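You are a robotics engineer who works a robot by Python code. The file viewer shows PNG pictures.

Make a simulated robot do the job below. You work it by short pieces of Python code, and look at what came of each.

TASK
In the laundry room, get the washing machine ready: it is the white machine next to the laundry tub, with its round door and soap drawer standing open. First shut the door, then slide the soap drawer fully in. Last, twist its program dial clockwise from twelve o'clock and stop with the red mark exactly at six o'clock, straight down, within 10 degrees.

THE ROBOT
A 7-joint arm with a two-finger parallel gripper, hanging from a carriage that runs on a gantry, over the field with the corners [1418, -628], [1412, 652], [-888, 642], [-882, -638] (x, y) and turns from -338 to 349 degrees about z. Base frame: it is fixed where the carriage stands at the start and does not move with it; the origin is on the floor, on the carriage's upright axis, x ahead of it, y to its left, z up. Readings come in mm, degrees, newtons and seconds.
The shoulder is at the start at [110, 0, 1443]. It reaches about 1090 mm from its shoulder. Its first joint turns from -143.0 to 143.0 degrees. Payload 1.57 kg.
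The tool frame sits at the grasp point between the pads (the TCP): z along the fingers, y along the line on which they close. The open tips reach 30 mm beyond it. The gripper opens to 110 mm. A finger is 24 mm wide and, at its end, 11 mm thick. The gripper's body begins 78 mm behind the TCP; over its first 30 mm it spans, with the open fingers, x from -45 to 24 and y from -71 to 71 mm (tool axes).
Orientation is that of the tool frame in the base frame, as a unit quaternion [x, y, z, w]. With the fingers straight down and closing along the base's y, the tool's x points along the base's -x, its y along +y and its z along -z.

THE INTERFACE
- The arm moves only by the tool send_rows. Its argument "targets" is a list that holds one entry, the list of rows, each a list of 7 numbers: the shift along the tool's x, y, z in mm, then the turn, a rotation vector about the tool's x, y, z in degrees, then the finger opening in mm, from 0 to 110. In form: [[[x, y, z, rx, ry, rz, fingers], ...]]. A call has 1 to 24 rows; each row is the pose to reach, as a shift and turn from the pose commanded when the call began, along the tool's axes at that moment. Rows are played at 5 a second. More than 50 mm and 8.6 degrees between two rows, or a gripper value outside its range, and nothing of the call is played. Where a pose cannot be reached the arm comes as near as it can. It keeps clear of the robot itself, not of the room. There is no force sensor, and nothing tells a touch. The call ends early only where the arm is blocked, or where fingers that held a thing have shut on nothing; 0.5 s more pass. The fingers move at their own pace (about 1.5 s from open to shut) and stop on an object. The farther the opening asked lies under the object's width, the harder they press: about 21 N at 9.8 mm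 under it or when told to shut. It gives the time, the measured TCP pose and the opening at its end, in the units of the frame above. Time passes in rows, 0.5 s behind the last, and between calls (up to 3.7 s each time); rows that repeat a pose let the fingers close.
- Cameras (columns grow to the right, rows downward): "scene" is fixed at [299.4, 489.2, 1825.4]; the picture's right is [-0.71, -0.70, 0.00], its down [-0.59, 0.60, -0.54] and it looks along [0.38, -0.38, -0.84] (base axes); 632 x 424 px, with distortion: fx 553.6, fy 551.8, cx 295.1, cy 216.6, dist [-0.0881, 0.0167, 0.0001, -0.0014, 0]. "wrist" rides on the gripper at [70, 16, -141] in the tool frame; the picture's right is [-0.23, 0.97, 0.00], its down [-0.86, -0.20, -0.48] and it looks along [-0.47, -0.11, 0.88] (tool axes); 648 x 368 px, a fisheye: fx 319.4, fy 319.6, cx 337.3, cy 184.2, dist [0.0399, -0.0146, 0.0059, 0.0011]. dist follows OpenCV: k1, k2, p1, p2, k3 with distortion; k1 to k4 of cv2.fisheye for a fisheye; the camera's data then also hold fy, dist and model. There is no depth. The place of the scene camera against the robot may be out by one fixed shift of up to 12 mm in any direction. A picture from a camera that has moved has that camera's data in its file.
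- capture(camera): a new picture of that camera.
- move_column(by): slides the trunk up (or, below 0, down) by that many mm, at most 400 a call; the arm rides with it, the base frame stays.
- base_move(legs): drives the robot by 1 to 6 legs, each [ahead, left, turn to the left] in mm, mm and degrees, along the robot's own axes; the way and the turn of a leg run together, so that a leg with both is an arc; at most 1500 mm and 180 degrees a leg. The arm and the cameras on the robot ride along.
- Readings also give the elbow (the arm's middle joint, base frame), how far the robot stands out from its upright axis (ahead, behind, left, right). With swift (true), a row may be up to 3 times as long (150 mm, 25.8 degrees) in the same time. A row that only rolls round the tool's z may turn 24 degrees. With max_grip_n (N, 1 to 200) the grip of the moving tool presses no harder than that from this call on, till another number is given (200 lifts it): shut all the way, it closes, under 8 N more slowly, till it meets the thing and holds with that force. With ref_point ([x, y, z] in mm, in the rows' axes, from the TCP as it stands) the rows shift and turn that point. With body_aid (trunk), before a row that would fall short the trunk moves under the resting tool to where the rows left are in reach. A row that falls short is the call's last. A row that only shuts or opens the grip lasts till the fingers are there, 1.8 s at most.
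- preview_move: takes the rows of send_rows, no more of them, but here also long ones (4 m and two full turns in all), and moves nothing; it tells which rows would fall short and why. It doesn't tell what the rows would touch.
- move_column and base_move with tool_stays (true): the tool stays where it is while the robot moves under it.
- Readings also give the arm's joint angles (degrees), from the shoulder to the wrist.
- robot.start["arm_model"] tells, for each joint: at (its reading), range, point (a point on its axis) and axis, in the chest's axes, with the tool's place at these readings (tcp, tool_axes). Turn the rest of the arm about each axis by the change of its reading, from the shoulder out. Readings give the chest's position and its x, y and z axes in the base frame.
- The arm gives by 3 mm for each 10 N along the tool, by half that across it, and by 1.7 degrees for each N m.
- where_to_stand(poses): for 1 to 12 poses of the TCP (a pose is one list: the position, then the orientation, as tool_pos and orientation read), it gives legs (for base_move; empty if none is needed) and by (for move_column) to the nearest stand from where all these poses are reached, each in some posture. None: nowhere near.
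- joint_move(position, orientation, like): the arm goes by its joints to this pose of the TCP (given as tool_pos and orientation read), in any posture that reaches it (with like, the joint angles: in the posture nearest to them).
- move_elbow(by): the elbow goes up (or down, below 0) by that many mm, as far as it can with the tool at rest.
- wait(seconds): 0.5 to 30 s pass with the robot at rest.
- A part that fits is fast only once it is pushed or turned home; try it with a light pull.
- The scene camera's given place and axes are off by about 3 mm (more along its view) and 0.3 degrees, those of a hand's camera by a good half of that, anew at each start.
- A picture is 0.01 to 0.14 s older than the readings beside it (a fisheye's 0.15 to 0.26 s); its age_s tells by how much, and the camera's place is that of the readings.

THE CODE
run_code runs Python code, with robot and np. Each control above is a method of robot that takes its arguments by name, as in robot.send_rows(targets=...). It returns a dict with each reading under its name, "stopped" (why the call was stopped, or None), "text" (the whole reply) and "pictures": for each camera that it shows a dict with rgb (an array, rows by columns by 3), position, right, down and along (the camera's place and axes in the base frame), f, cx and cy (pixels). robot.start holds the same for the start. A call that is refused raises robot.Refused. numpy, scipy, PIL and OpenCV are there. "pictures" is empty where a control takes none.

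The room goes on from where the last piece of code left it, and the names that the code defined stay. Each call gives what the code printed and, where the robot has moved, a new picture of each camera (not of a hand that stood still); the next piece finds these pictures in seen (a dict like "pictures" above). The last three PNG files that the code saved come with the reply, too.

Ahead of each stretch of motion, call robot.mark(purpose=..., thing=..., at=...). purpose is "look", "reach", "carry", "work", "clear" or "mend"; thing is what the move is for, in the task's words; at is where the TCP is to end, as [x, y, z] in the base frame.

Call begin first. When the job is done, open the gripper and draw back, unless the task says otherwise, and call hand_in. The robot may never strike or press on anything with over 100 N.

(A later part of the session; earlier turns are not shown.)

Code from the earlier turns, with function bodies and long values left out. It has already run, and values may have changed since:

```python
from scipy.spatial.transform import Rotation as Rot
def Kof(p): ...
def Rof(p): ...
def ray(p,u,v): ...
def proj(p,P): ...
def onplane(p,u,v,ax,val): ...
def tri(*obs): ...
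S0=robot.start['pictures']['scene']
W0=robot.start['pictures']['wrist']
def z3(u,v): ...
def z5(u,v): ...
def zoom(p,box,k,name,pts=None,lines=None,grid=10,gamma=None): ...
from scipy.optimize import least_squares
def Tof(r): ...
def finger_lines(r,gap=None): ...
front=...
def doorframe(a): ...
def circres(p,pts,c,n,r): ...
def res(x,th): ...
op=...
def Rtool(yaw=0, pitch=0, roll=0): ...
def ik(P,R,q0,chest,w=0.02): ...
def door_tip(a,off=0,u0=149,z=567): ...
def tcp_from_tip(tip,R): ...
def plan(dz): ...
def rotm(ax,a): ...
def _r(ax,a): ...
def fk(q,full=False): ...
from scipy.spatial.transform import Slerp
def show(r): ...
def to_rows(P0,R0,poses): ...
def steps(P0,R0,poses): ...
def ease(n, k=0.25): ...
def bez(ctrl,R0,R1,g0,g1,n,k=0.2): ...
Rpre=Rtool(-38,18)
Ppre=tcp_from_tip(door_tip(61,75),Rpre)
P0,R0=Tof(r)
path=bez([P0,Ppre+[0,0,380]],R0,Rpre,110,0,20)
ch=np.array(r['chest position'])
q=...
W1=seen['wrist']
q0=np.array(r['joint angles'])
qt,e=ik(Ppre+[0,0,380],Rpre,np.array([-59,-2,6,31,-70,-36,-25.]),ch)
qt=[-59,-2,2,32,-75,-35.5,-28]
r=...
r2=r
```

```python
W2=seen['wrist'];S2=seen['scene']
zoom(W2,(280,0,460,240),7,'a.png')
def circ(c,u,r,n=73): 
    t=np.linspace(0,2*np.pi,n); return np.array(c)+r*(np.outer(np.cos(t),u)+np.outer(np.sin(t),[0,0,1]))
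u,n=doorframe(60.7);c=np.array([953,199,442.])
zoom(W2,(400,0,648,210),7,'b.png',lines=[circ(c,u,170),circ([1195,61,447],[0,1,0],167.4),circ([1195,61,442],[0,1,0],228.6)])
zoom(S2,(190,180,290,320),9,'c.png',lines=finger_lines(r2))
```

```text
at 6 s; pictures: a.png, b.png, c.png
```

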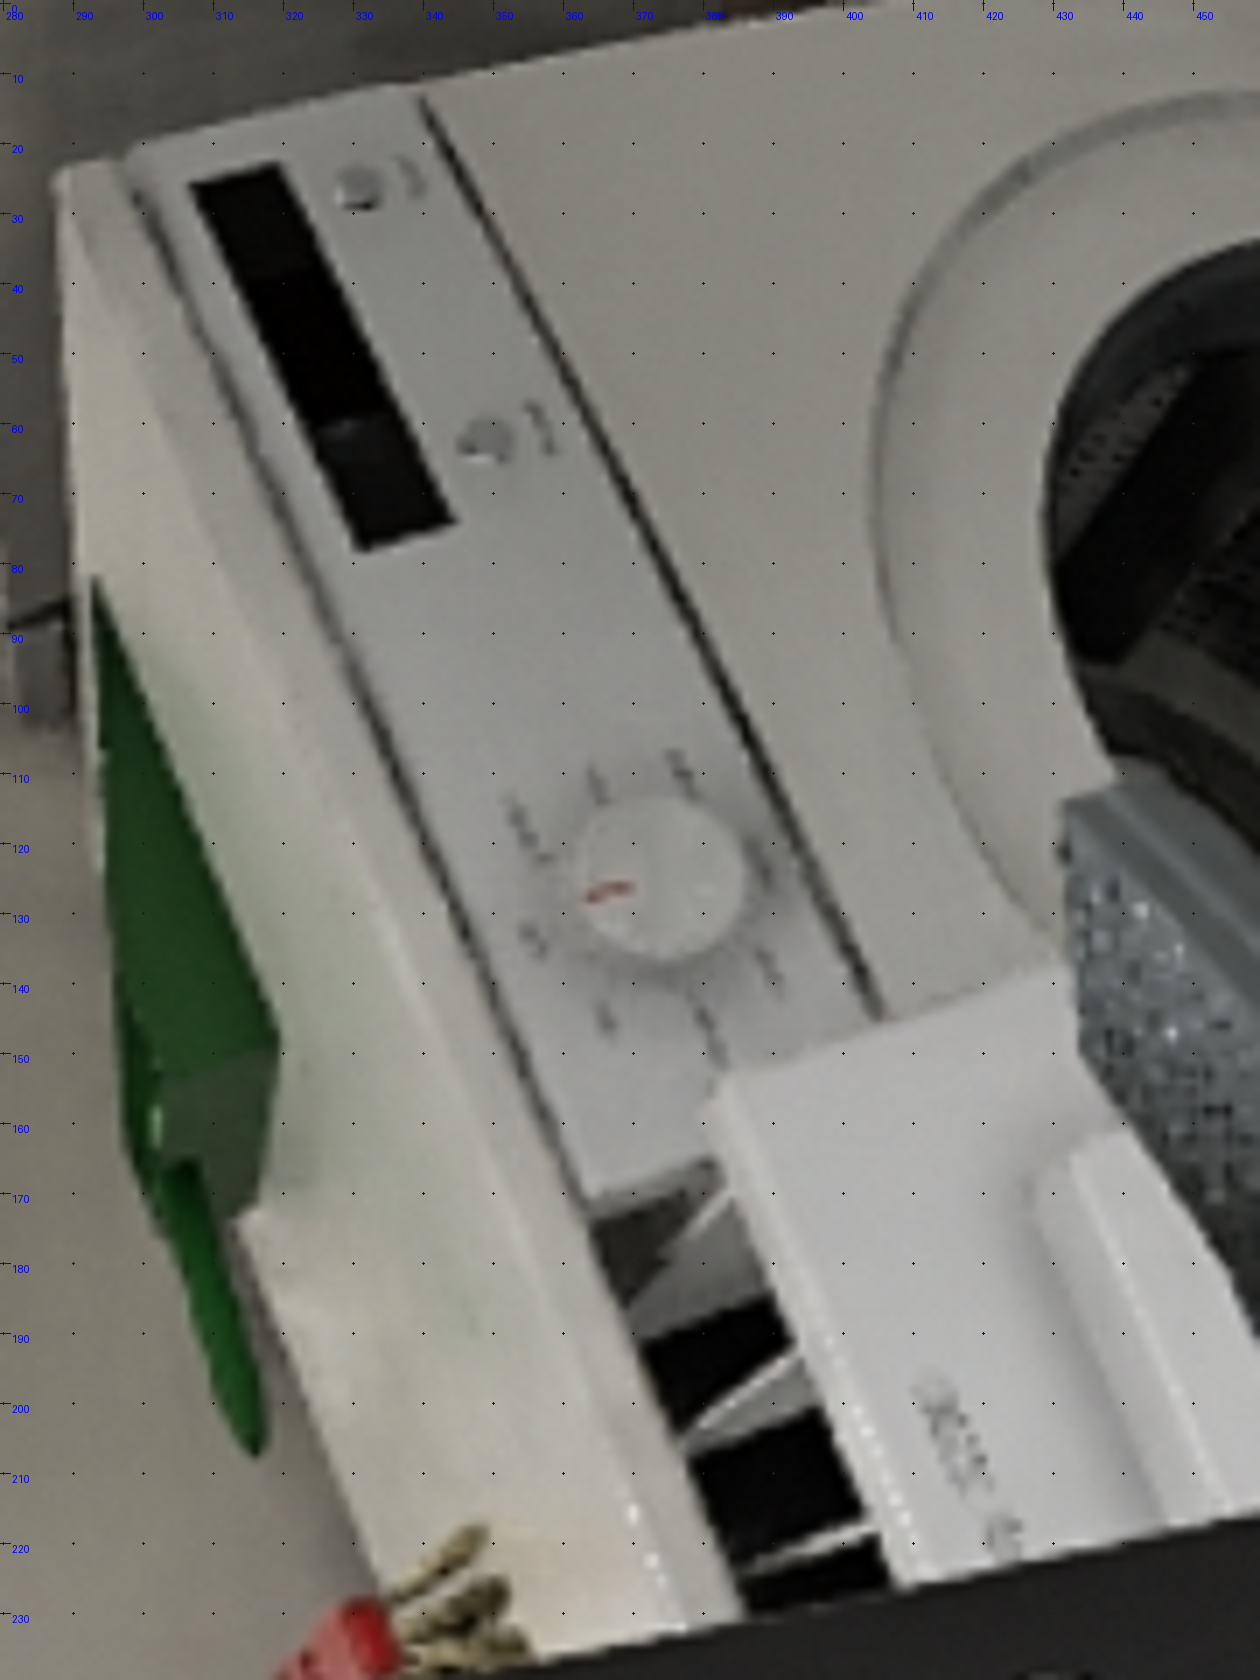

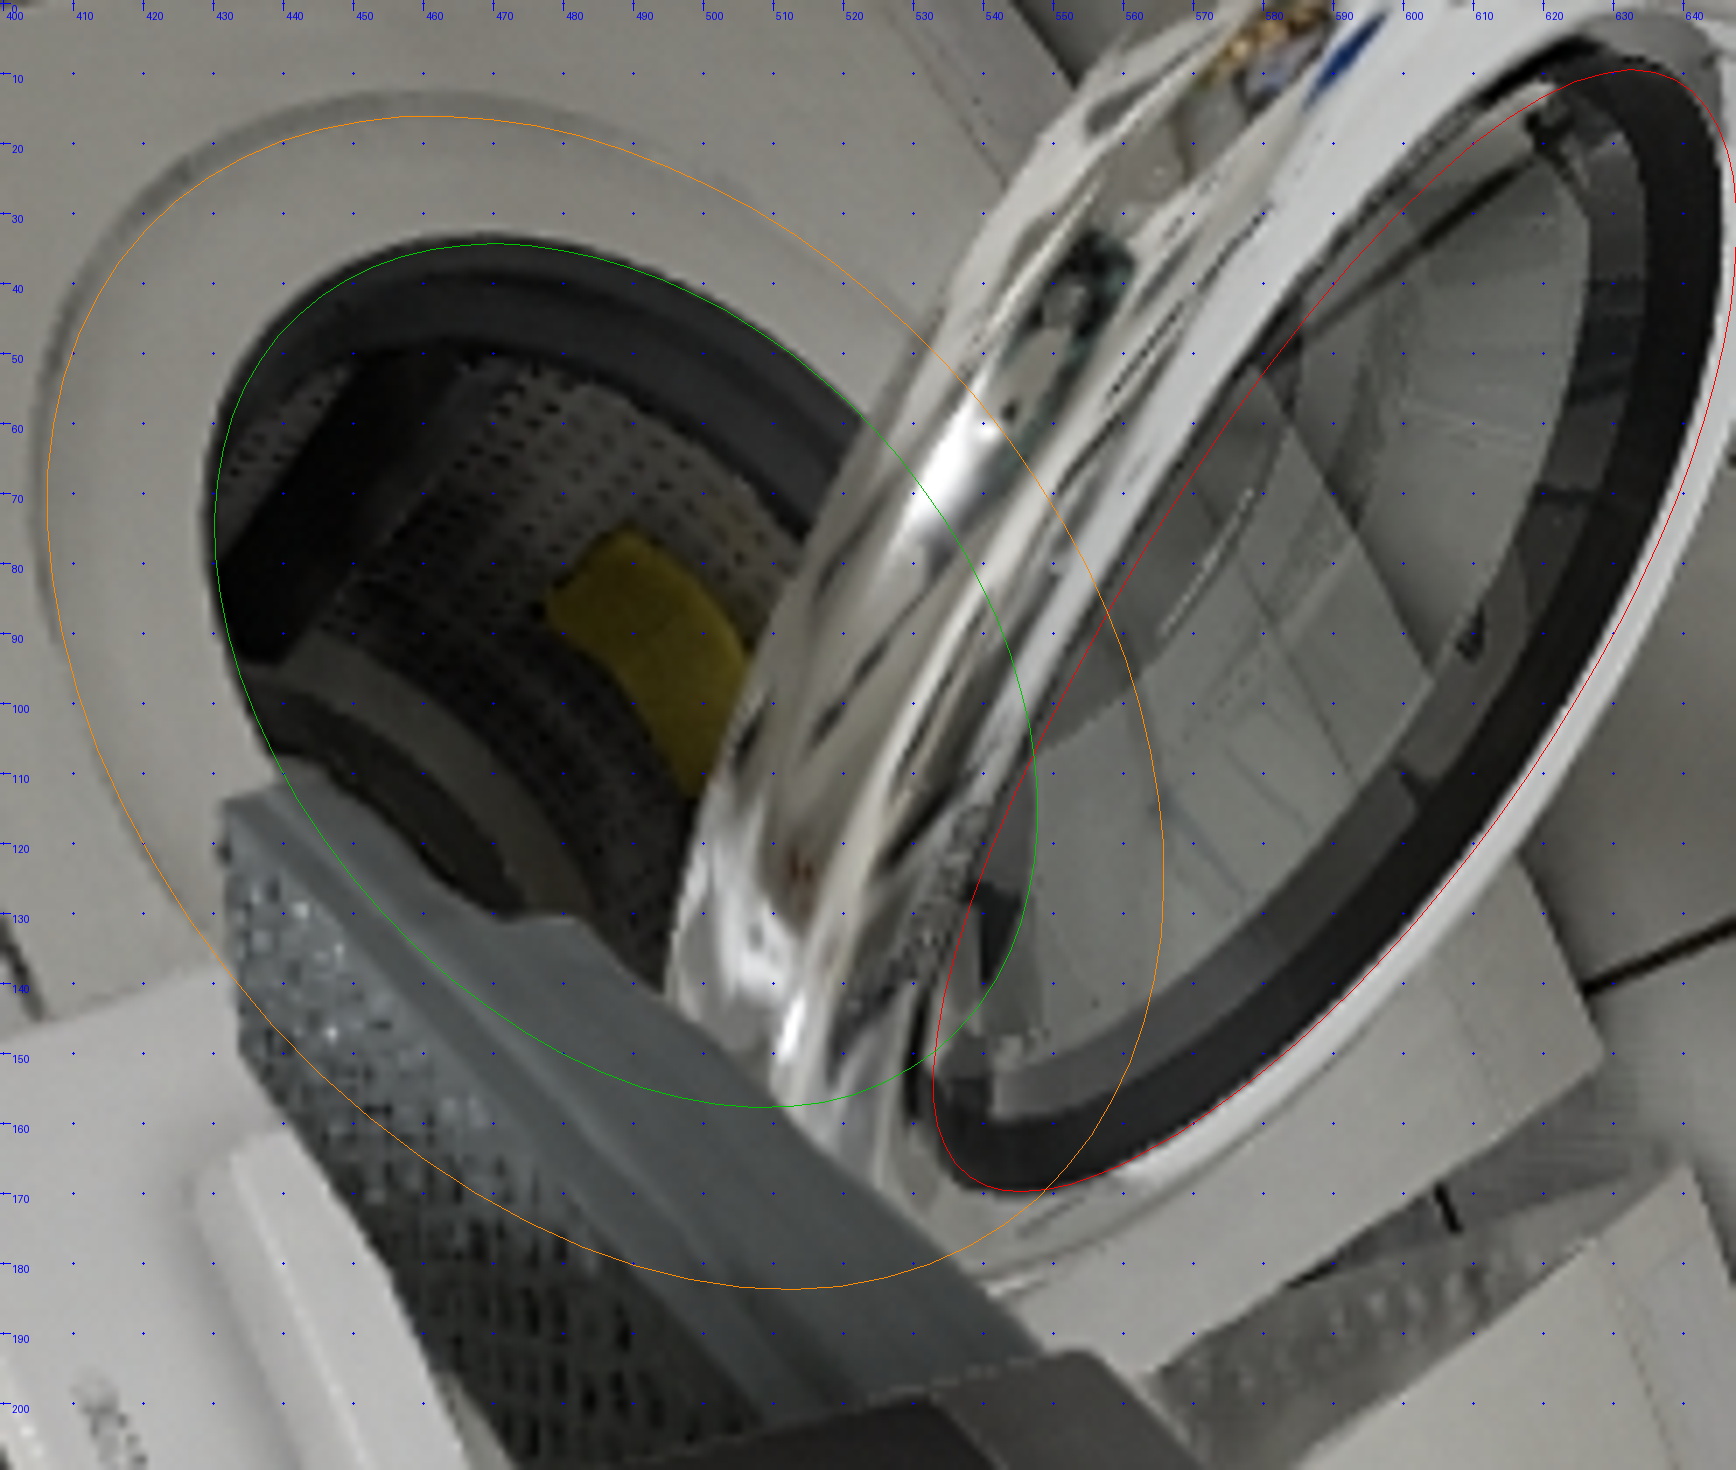

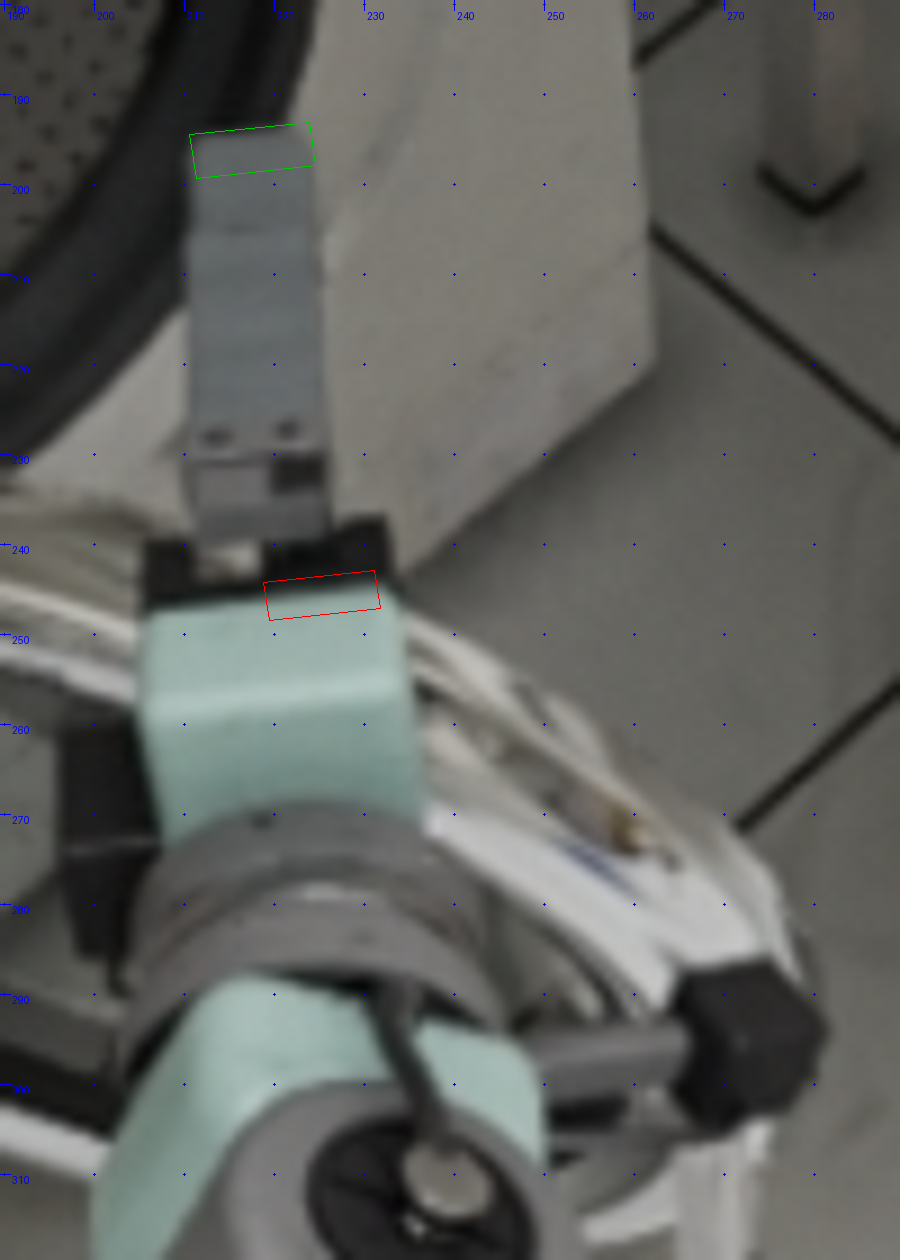

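```python
for nm,a,b in [('dispTR',(243.5,67.7),(306.5,26)),('dispBR',(244.7,76.5),(319.2,22.6)),('dispTL',(200.3,96.5),(330.7,78.7)),('dispBL',(202.3,105.2),(344.8,74)),('dial',(168,137.8),(374.5,125)),('mark',(167,134),(366.5,127)),('slotTR',(133,136),(363.5,173)),('drwTR',(163,166.5),(383.5,153)),('drwBR',(171,189),(431,137))]:
    print(nm,tri((S0,*a),(W2,*b)))
r=robot.move_column(by=-380);show(r);r3=r
```

```text
dispTR (array([1176. , -209.5,  819. ]), [2.3, 2.3])
dispBR (array([1174.1, -208.8,  789.5]), [2.1, 2.1])
dispTL (array([1176.9,  -62.2,  818.4]), [2.4, 2.4])
dispBL (array([1176.5,  -63.1,  786.9]), [2.7, 2.7])
dial (array([1156.9,   67.1,  782.3]), [1.3, 1.3])
mark (array([1154.4,   67.4,  799.3]), [1.9, 1.9])
slotTR (array([1180.9,  141.9,  832.2]), [1.6, 1.6])
drwTR (array([1063.7,  144.6,  822.2]), [1.9, 1.9])
drwBR (array([1058.1,  146.3,  739.2]), [1.0, 1.0])
{'stopped': None, 'time_s': 10.5, 'tool_pos': [764.6, 211.1, 577.2], 'orientation': [-0.353, 0.729, -0.527, 0.258], 'finger_gap': 110.2, 'joint angles': [-58.4, -1.6, -1.0, 31.8, -79.1, -34.4, -29.8], 'elbow': [410.0, 248.4, 562.2], 'chest position': [237.9, 137.7, 977.7], 'robot x, y, heading': [236.1, 140.5, -0.5]}
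at 10 s; pictures: scene, wrist
```

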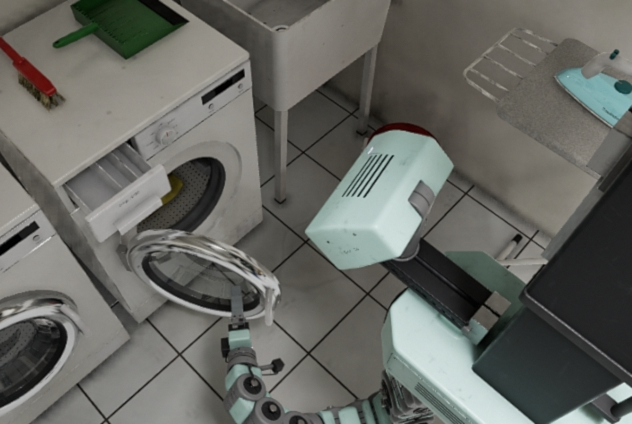

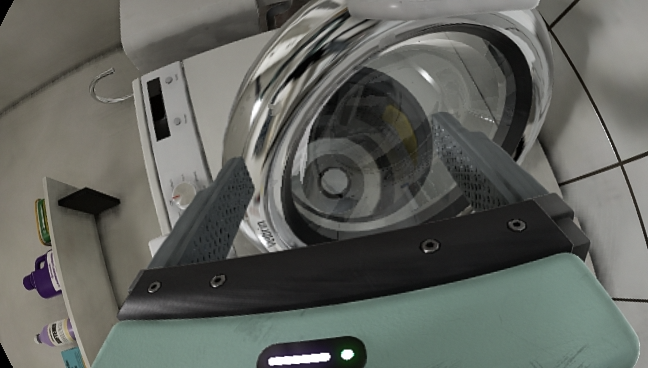

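```python
W3=seen['wrist'];S3=seen['scene']
zoom(W3,(210,0,570,260),5,'a.png',lines=[circ(c,u,170),circ(c,u,228)],pts=[door_tip(61)],grid=20)
zoom(W3,(130,50,230,260),8,'b.png')
```

```text
at 10 s; pictures: a.png, b.png
```

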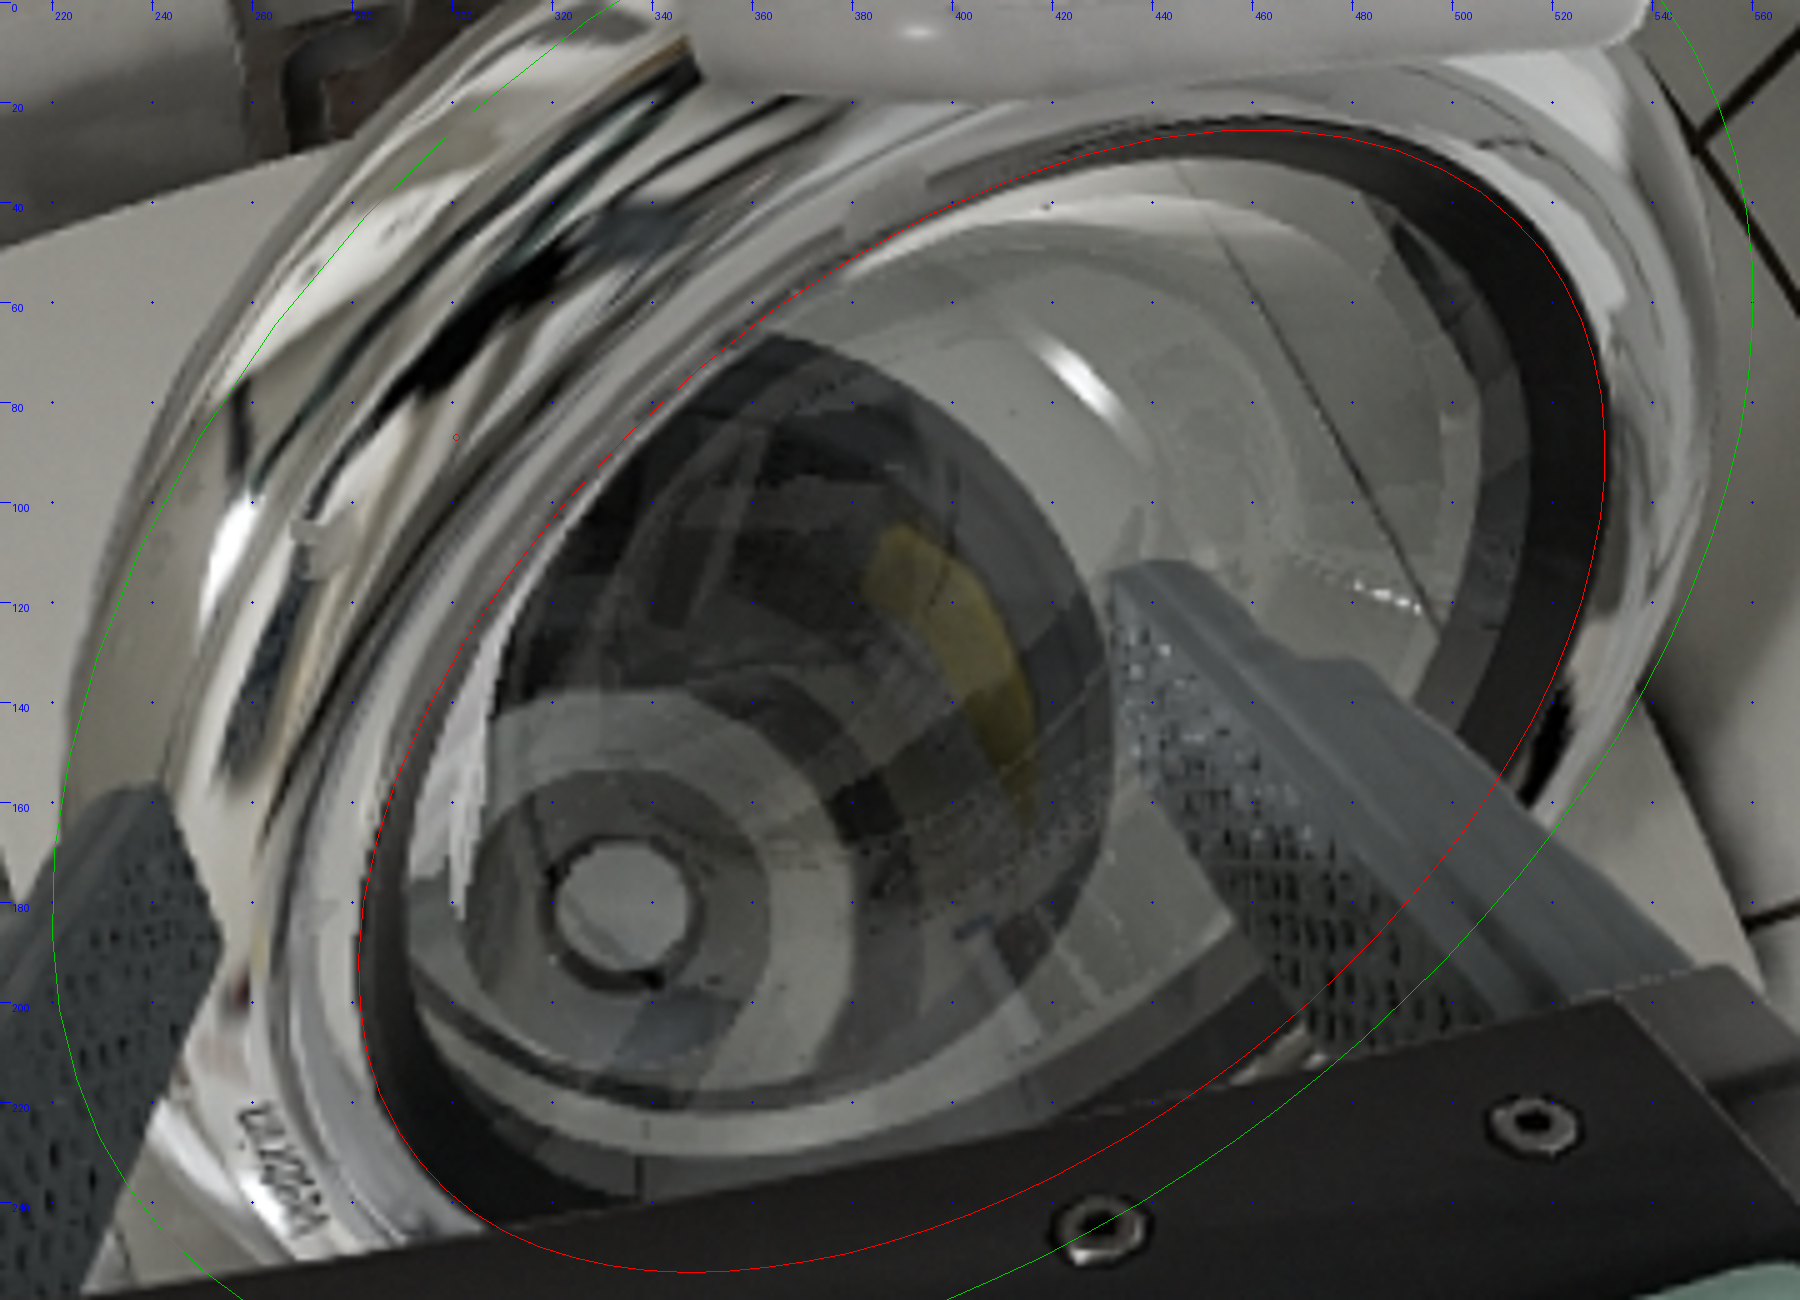

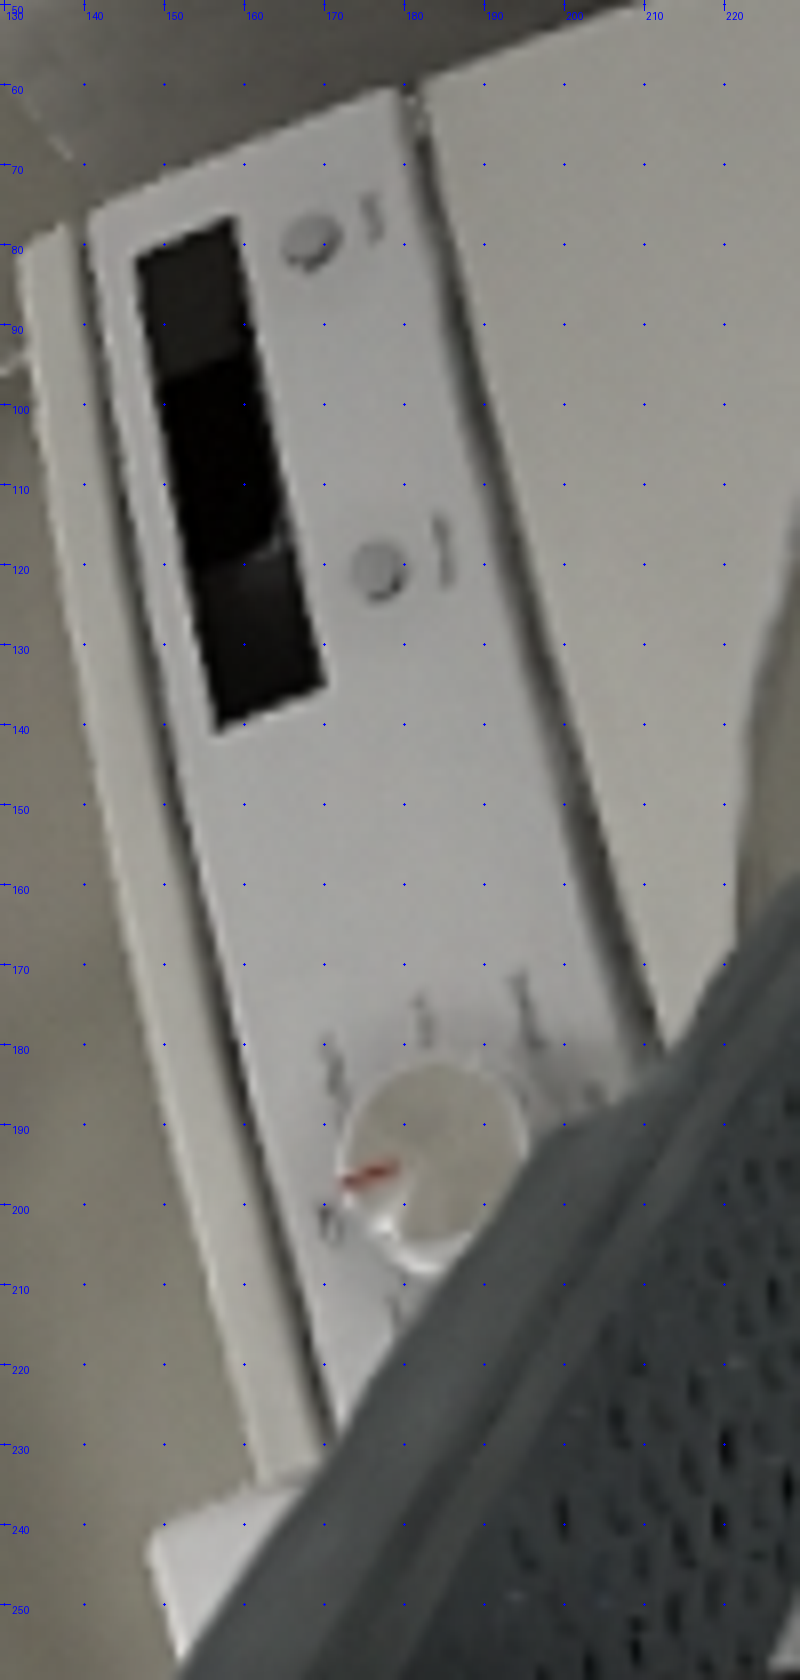

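```python
for nm,a,b,cc in [('dispTR',(243.5,67.7),(306.5,26),(146.3,81.5)),('dispBR',(244.7,76.5),(319.2,22.6),(158.7,76.2)),('dispTL',(200.3,96.5),(330.7,78.7),(156.3,141.3)),('dispBL',(202.3,105.2),(344.8,74),(170.5,135.2)),('dial',(168,137.8),(374.5,125),(184,193.5)),('mark',(167,134),(366.5,127),(175.5,196.5)),('drwTR',(163,166.5),(383.5,153),(147.5,241))]:
    print(nm,tri((S0,*a),(W2,*b),(W3,*cc)),tri((W2,*b),(W3,*cc)))
sil=[(W1,[(488,58),(490,49),(503,42),(525,44),(548,55),(573,78),(590,98),(603,114),(615,140),(622,165),(621,186),(606,201),(592,193),(500,88)]),
(S0,[(139,232),(160,229),(190,232),(233,246),(271,272),(280,290),(240,319),(200,313),(168,300),(140,281),(128,255)]),
(W2,[(494,140),(500,110),(515,76),(533,46),(553,12),(571,0),(616,122),(586,160)]),
(W3,[(221,165),(227,125),(245,75),(280,28),(310,0),(553,70),(549,105),(537,138),(515,170)]),
(W0,[(531.5,140),(535,133),(545,129),(568,137),(597,164),(620,195),(634,228),(633,252),(624,261),(610,256),(541,165)])]
rays=[ray(p,*q) for p,qs in sil for q in qs]
def sres(x,pw):
    cc=x[:3];u,n=doorframe(x[3]);Rc,a,b=x[4:7];out=[]
    for o,d in rays:
        t0=(cc-o)@d;X=o+np.outer(t0+np.linspace(-300,300,1200),d)-cc
        h=X@n;rr=np.sqrt((X**2).sum(1)-h**2)
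        g=(abs((rr-Rc)/a)**pw+abs(h/b)**pw)**(1/pw);i=g.argmin();out.append((g[i]-1)/g[i]*np.hypot(rr[i]-Rc,h[i])*700/t0)
    return np.array(out)
for pw in (2,2.5,3):
    f=least_squares(sres,[958,190,448,60.7,198,32,24],args=(pw,),loss='soft_l1',f_scale=2);print(pw,f.x,np.std(f.fun))
fr2=[(529,152),(534,166),(545,169.5),(570,158),(600,131),(622,99),(638,60),(645,28),(640,13),(625,5),(605,17),(580,47),(556,87),(538,122)]
fr3=[(281,190),(285,220),(300,240),(296,135),(320,101),(360,63),(420,30),(460,22.5),(500,33),(522,56),(531,90),(525,125),(510,153)]
f=least_squares(lambda x:np.r_[circres(S0,front,x[:3],doorframe(x[3])[1],x[4]),circres(W2,fr2,x[:3],doorframe(x[3])[1],x[4]),circres(W3,fr3,x[:3],doorframe(x[3])[1],x[4])],[953,199,442,60,170]);print('front inner',f.x,np.std(f.fun))
op2=[(428.5,72),(431,57),(440,43),(455,34.5),(470,33),(490,37),(510,48),(522,58),(432,96),(438,109)]
op1=[(443.5,218),(446,208),(452,198),(460,192)]
f=least_squares(lambda x:np.r_[circres(S0,op,x[:3],np.array([1.,0,0]),x[3]),circres(W2,op2,x[:3],np.array([1.,0,0]),x[3]),circres(W1,op1,x[:3],np.array([1.,0,0]),x[3])],[1190,61,442,170]);print('opening',f.x,np.std(f.fun))
```

```text
dispTR (array([1182.4, -214.7,  814. ]), [3.0, 3.8, 1.7]) (array([1189. , -221.6,  814.9]), [1.0, 1.0])
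dispBR (array([1181.7, -214.8,  783.3]), [2.9, 4.1, 1.9]) (array([1189.5, -222.3,  783.9]), [1.2, 1.2])
dispTL (array([1182.3,  -65.1,  814.5]), [2.6, 3.5, 1.4]) (array([1187.8,  -69.2,  815.3]), [1.4, 1.4])
dispBL (array([1182.6,  -66.2,  782.1]), [2.7, 4.0, 1.6]) (array([1188.7,  -70.7,  782.7]), [1.8, 1.8])
dial (array([1162.9,   65.1,  777.6]), [1.8, 2.8, 1.4]) (array([1168.8,   62.8,  778.1]), [0.8, 0.8])
mark (array([1160.7,   65.2,  794.5]), [2.3, 3.4, 1.5]) (array([1167.2,   62.5,  795.2]), [1.1, 1.1])
drwTR (array([1062.7,  145.1,  823. ]), [1.8, 2.2, 0.5]) (array([1062.3,  144.3,  823.1]), [1.3, 1.3])
2 [959.9 180.8 441.5  59.5 200.5  23.2  25.3] 3.0047458377245135
2.5 [959.8 181.2 441.9  59.5 201.2  21.7  23.6] 2.9222654339839096
3 [959.7 181.4 442.   59.5 202.1  20.1  22.3] 2.9086450286539627
front inner [958.4 196.3 437.2  60.2 171.8] 5.123850115985848
opening [1198.3   58.4  442.4  170.2] 3.4738881480389776
at 10 s; pictures: none, as the robot has not moved
```

```python
H=np.array([1170,301,0.]);Ld=242;dd=28.4
def door_pose(a):
    k=np.clip(a/68,0,1);R=Rtool(-38*k,8+10*k)
    return tcp_from_tip(door_tip(a,0,153,570),R),R
P0,R0=Tof(r3);print(P0,door_pose(68.5)[0])
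sp=np.array([.6,1,1,1,1.1,1.2,1.3,1.5,1.9,2.8,3.9,4.8,5.2,5.3,5.3,5.3,5.3,5.2,4.6,3.7,2.8,1.9,1.2,.6]);ang=68.5-68.5*np.cumsum(sp)/sp.sum();print(ang)
off=P0-door_pose(68.5)[0]
path=[(door_pose(a)[0]+off*max(0,1-(i+1)/7),door_pose(a)[1],0) for i,a in enumerate(ang)]
print(steps(P0,R0,path).max(0),path[-1][0])
print(robot.preview_move(targets=[to_rows(P0,R0,path)])['text'])
ext=path[2::3]+[(path[-1][0]+[25,0,0],path[-1][1],0)]
print(robot.preview_move(targets=[to_rows(P0,R0,ext)])['text'])
```

```text
[764.6 211.1 577.2] [769.6 200.2 579.3]
[67.9 66.9 65.9 64.9 63.8 62.6 61.3 59.8 57.9 55.1 51.2 46.4 41.2 35.9
 30.6 25.3 20.  14.8 10.2  6.5  3.7  1.8  0.6  0. ]
[37.1  3.1] [1111.9  -94.   574.2]
every row is in reach
every row is in reach
at 10 s; pictures: scene, wrist
```

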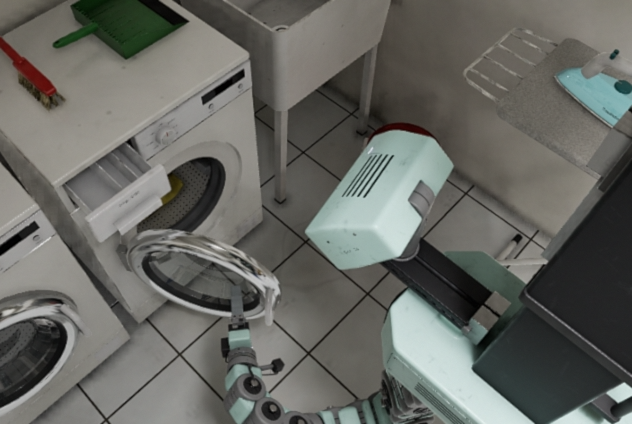

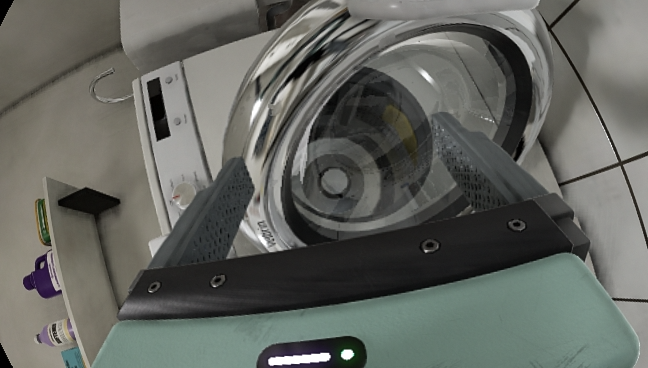

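```python
CMD=[Ppre.copy(),Rpre.copy()]
def go(path,**kw):
    r=robot.send_rows(targets=[to_rows(CMD[0],CMD[1],path)],**kw)
    CMD[0],CMD[1]=path[-1][0].copy(),path[-1][1].copy()
    show(r);P,R=Tof(r);print('cmd',CMD[0],'err',P-CMD[0],Rot.from_matrix(R@CMD[1].T).as_rotvec(degrees=True))
    if r['stopped'] or 'short' in r['text']: print(r['text'])
    return r
robot.mark(purpose='work',thing='washing machine door',at=[float(v) for v in path[-1][0]])
r=go(path);r4=r
```

```text
{'stopped': None, 'time_s': 16.5, 'tool_pos': [1107.0, -93.4, 572.8], 'orientation': [0.535, -0.533, 0.463, -0.465], 'finger_gap': 0.0, 'joint angles': [-29.4, 14.5, 30.2, 0.6, -36.5, 12.9, -21.1], 'elbow': [668.1, 17.2, 679.4], 'chest position': [234.7, 135.9, 977.7], 'robot x, y, heading': [235.9, 140.5, -0.5]}
cmd [1111.9  -94.   574.2] err [-4.9  0.6 -1.4] [0.  0.  0.2]
at 17 s; pictures: scene, wrist
```

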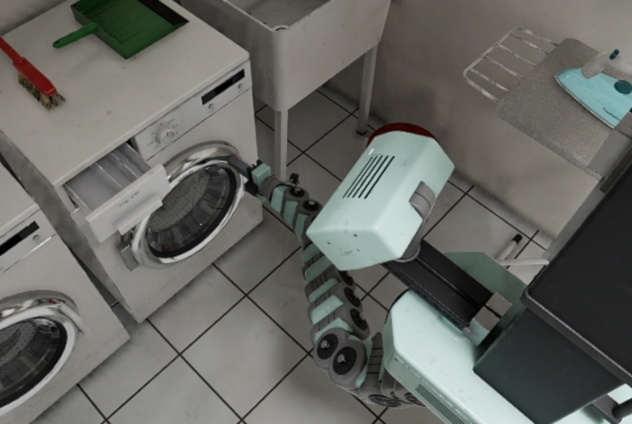

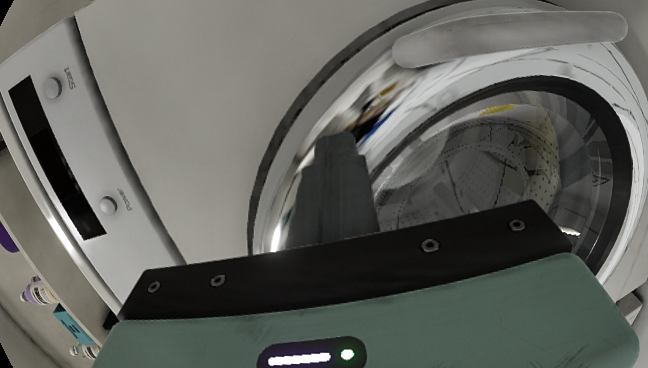

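```python
W4=seen['wrist'];S4=seen['scene']
def door_lines(a):
    u,n=doorframe(a);m=H+u*Ld+n*3.4+[0,0,442]
    return [circ(m+n*15,u,171),circ(m,u,224)]
zoom(S4,(105,125,275,280),9,'a.png',lines=door_lines(0))
zoom(W4,(0,0,648,368),3,'b.png',lines=door_lines(0),grid=20)
zoom(S4,(0,270,130,424),9,'c.png')
```

```text
at 17 s; pictures: a.png, b.png, c.png
```

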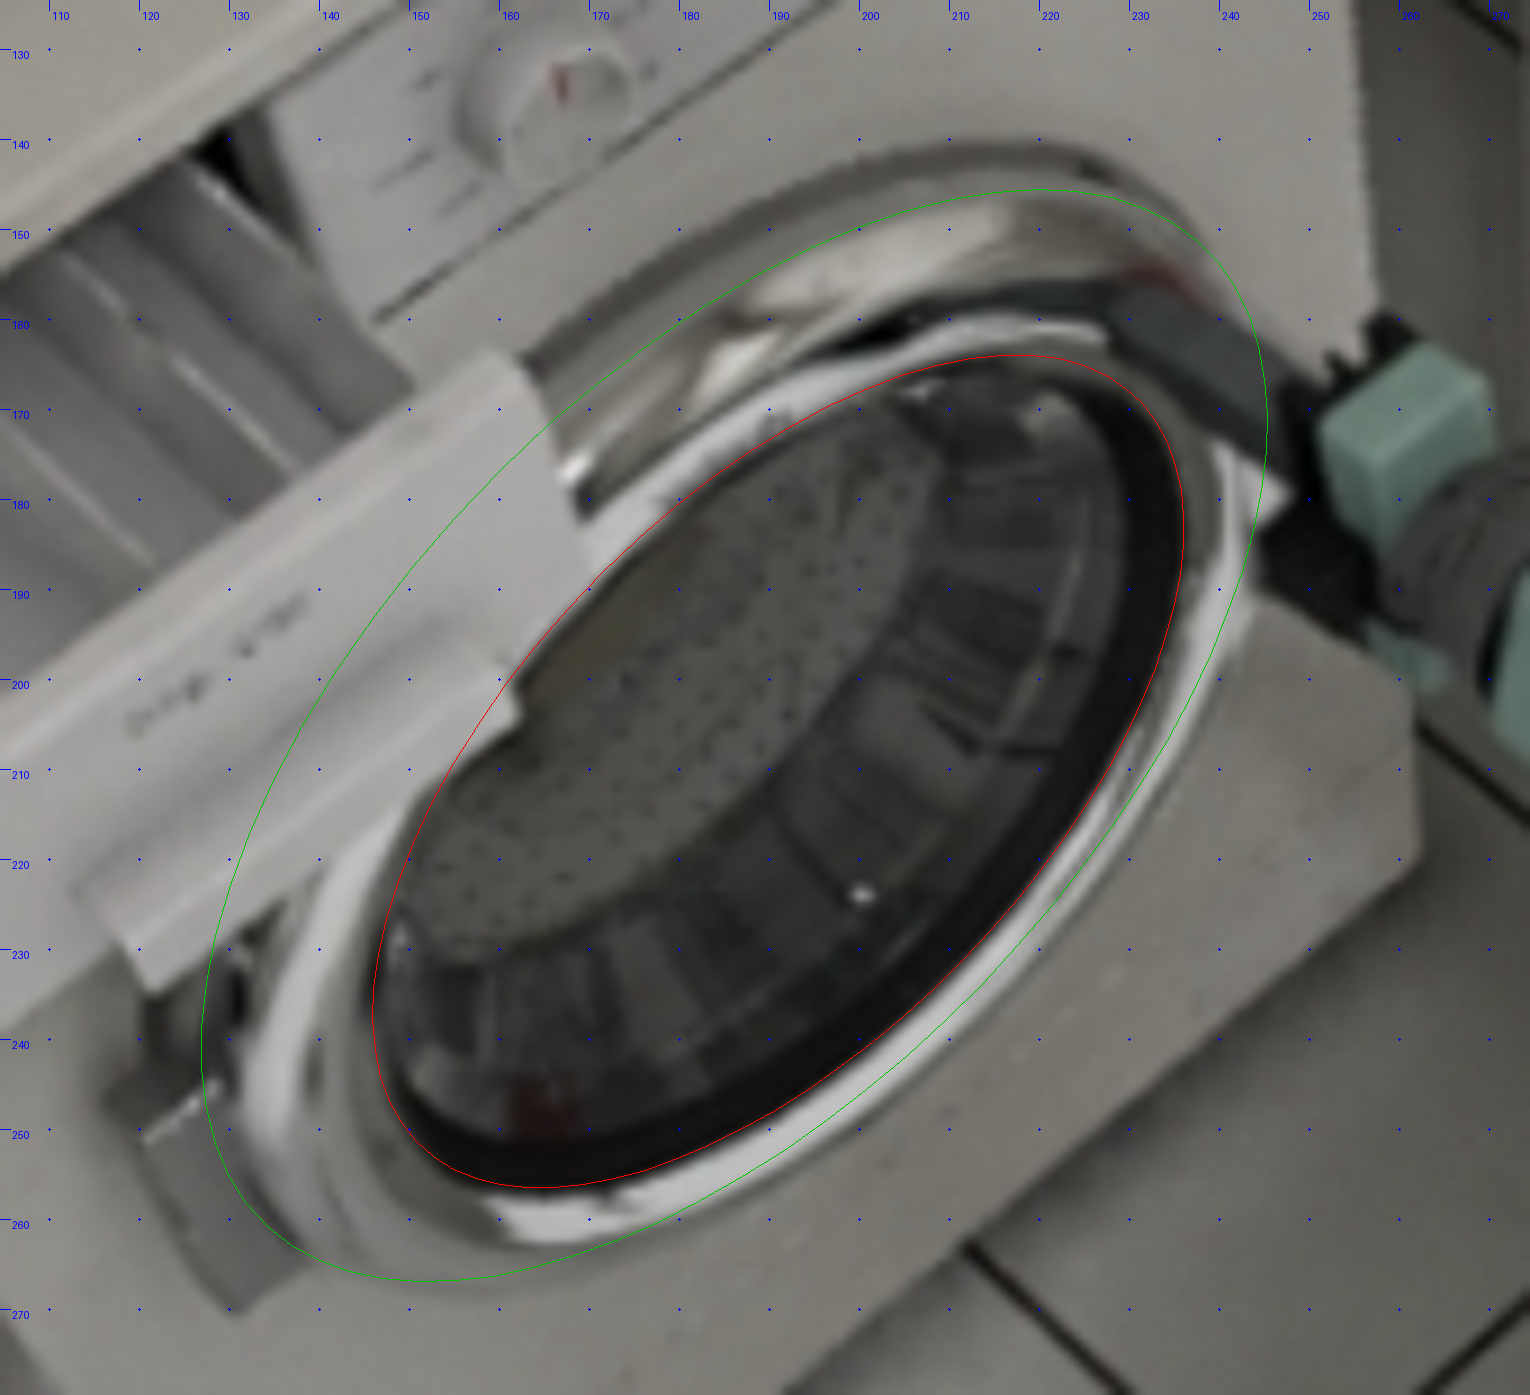

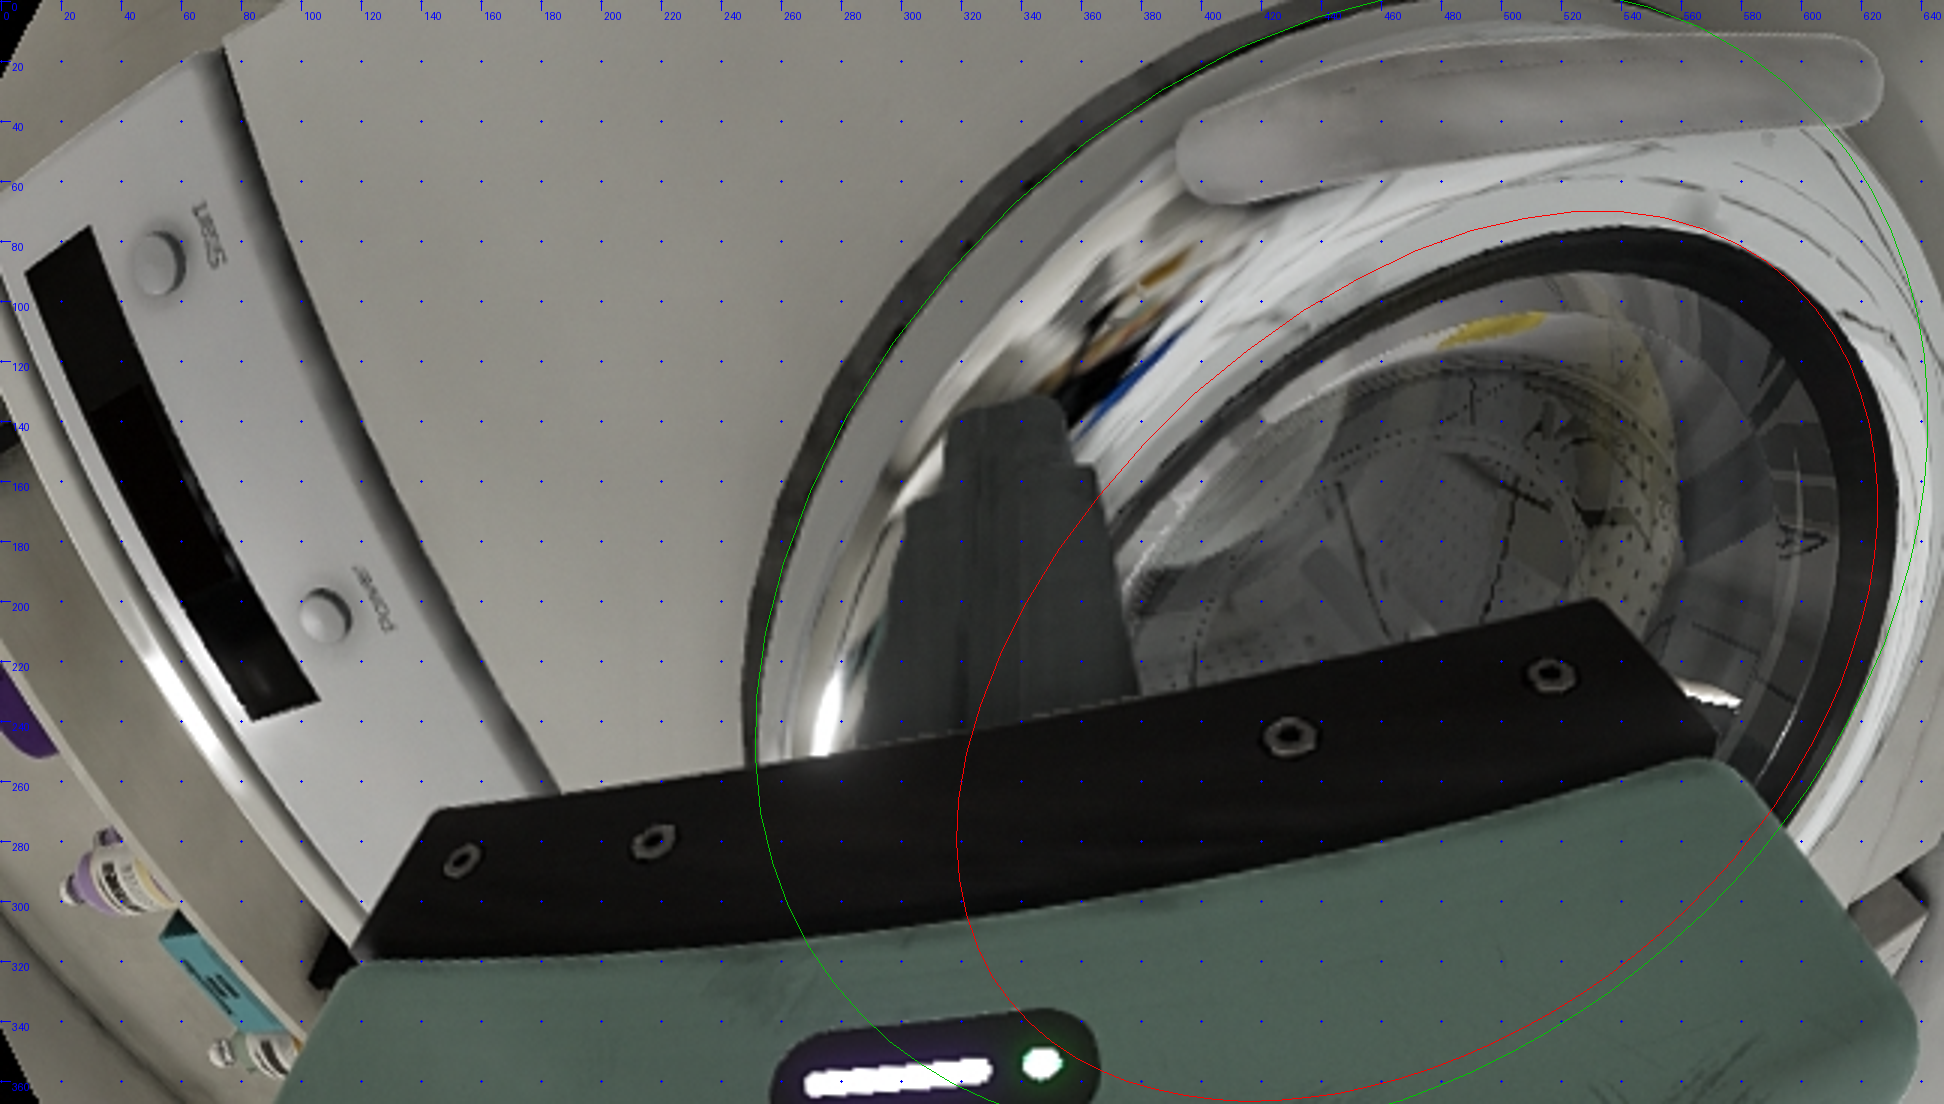

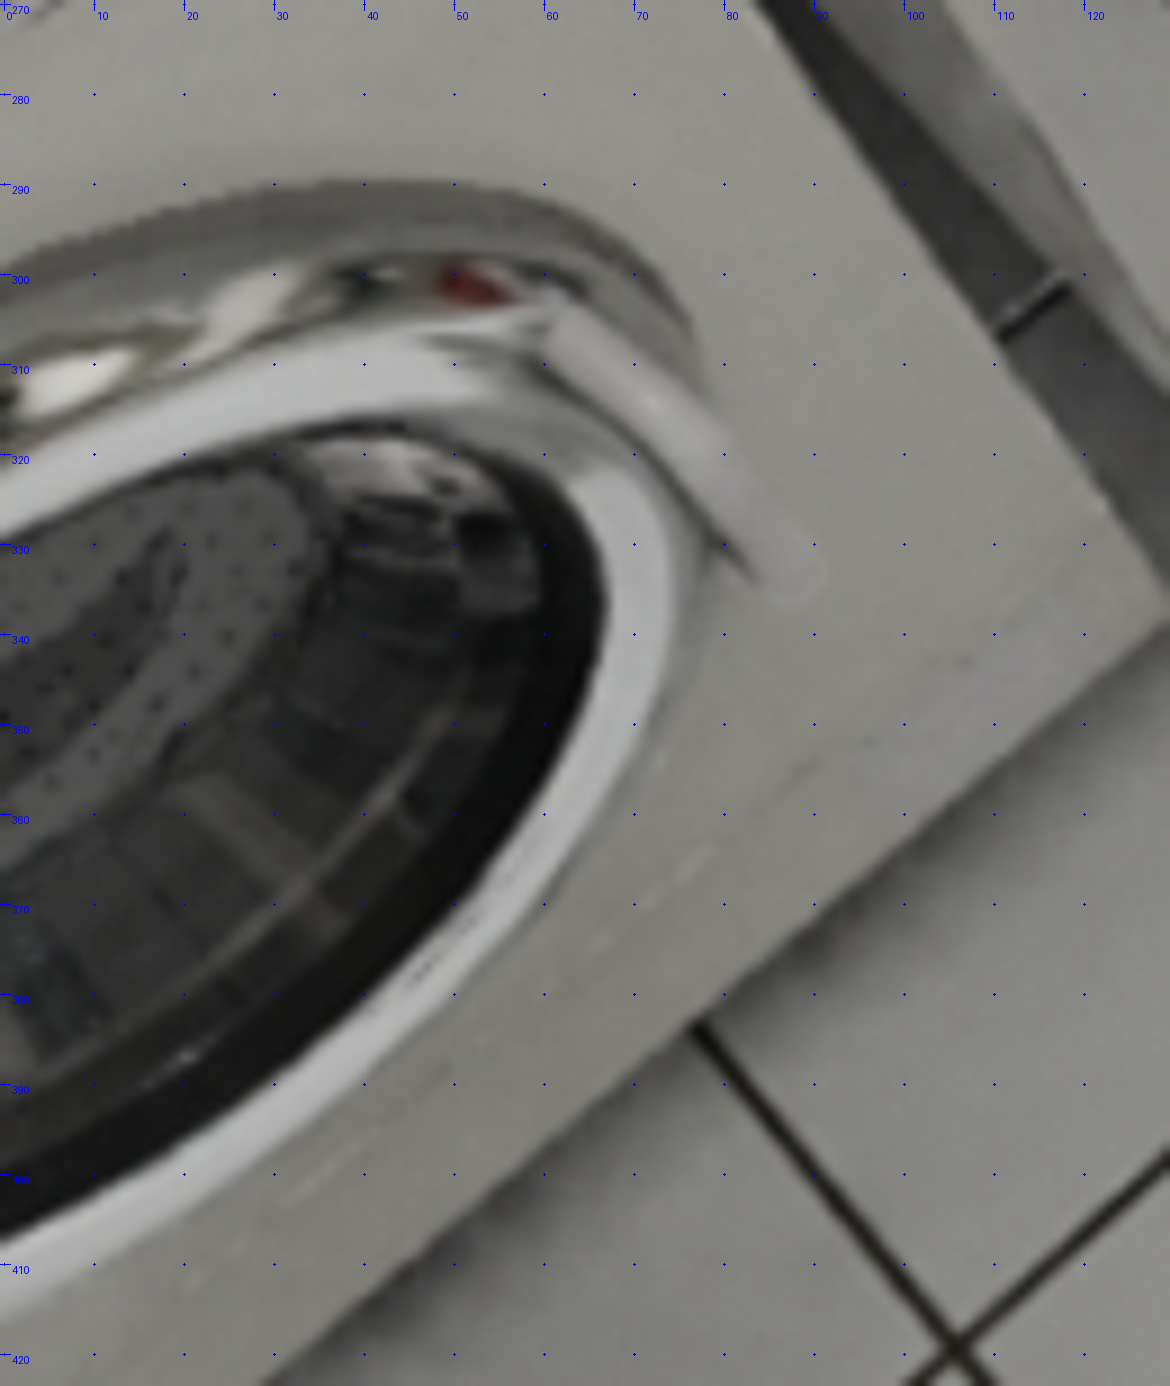

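```python
from scipy.ndimage import map_coordinates,gaussian_filter
def edge_snap(p,pts,cen,L=3,sign=1):
    g=gaussian_filter(p['rgb'].astype(float).mean(2),0.5);out=[]
    for q in pts:
        q=np.array(q,float);d=q-cen;d/=np.linalg.norm(d);t=np.linspace(-L,L,61)
        v=map_coordinates(g,[q[1]+t*d[1],q[0]+t*d[0]],order=3,mode='nearest');gr=sign*np.gradient(v);out.append(q+t[gr.argmax()]*d)
    return np.array(out)
pp=proj(S4,door_lines(0)[0]);sel=[i for i in range(72) if i<=6 or i>=33]
e4=edge_snap(S4,pp[sel],pp.mean(0),2.5)
w4=edge_snap(W4,[(375,166),(400,140),(440,109),(480,88),(520,76),(550,75),(580,82),(605,100),(622,125),(631,160),(629,200),(616,235),(595,268)],np.array([480,220]),3)
for nm,obs in (('scene',[(S4,e4)]),('wrist',[(W4,w4)]),('both',[(S4,e4),(W4,w4)])):
    def pr(x):
        u,n=doorframe(x[3]);C=circ(x[:3],u,x[4],1441);out=[]
        for p,qs in obs:
            Q=proj(p,C);cen=Q.mean(0)
            for q in qs:
                i=np.linalg.norm(Q[:-1]-q,axis=1).argmin();t=Q[i+1]-Q[i];t/=np.linalg.norm(t);out.append(t[0]*(q-Q[i])[1]-t[1]*(q-Q[i])[0])
        return np.r_[out,(x[4]-170)*(1 if nm!='both' else 0)]
    f=least_squares(pr,[1152,59,440,0,170]);print(nm,f.x.round(2).tolist(),np.std(f.fun))
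print('top edge',[onplane(S0,*q,2,845) for q in [(54,184),(150,118),(246,53)]])
for nm,a,b,cc,d4 in [('dispTR',(243.5,67.7),(306.5,26),(146.3,81.5),(7.5,90)),('dispBR',(244.7,76.5),(319.2,22.6),(158.7,76.2),(29.8,74.4)),('dispTL',(200.3,96.5),(330.7,78.7),(156.3,141.3),(83.5,240)),('dispBL',(202.3,105.2),(344.8,74),(170.5,135.2),(106.7,233))]:
    print(nm,tri((S0,*a),(W2,*b),(W3,*cc),(W4,*d4)),tri((W2,*b),(W3,*cc),(W4,*d4)))
```

```text
scene [1142.89, 63.97, 450.95, -0.13, 170.0] 0.47289573410140456
wrist [1141.68, 59.06, 443.9, 1.06, 170.0] 0.9785020419781139
both [1147.23, 61.51, 438.74, 0.38, 170.8] 0.9490298472192275
top edge [array([1182.9,  356.3,  845. ]), array([1186.4,   85.2,  845. ]), array([1191.9, -232.3,  845. ])]
dispTR (array([1182.1, -213.6,  814. ]), [2.1, 4.3, 2.2, 2.1]) (array([1182.8, -214.8,  814.5]), [3.4, 2.2, 3.0])
dispBR (array([1182. , -213.9,  782.9]), [1.9, 5.0, 1.8, 2.9]) (array([1183.4, -215.2,  783.7]), [3.9, 2.1, 3.7])
dispTL (array([1181.6,  -63.8,  814.2]), [1.4, 4.5, 1.4, 2.7]) (array([1181.7,  -64.4,  814.3]), [4.0, 1.4, 3.2])
dispBL (array([1181.4,  -64.6,  781.9]), [1.3, 5.1, 1.7, 3.2]) (array([1181.1,  -65. ,  782. ]), [4.7, 1.8, 3.6])
at 17 s; pictures: none, as the robot has not moved
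```

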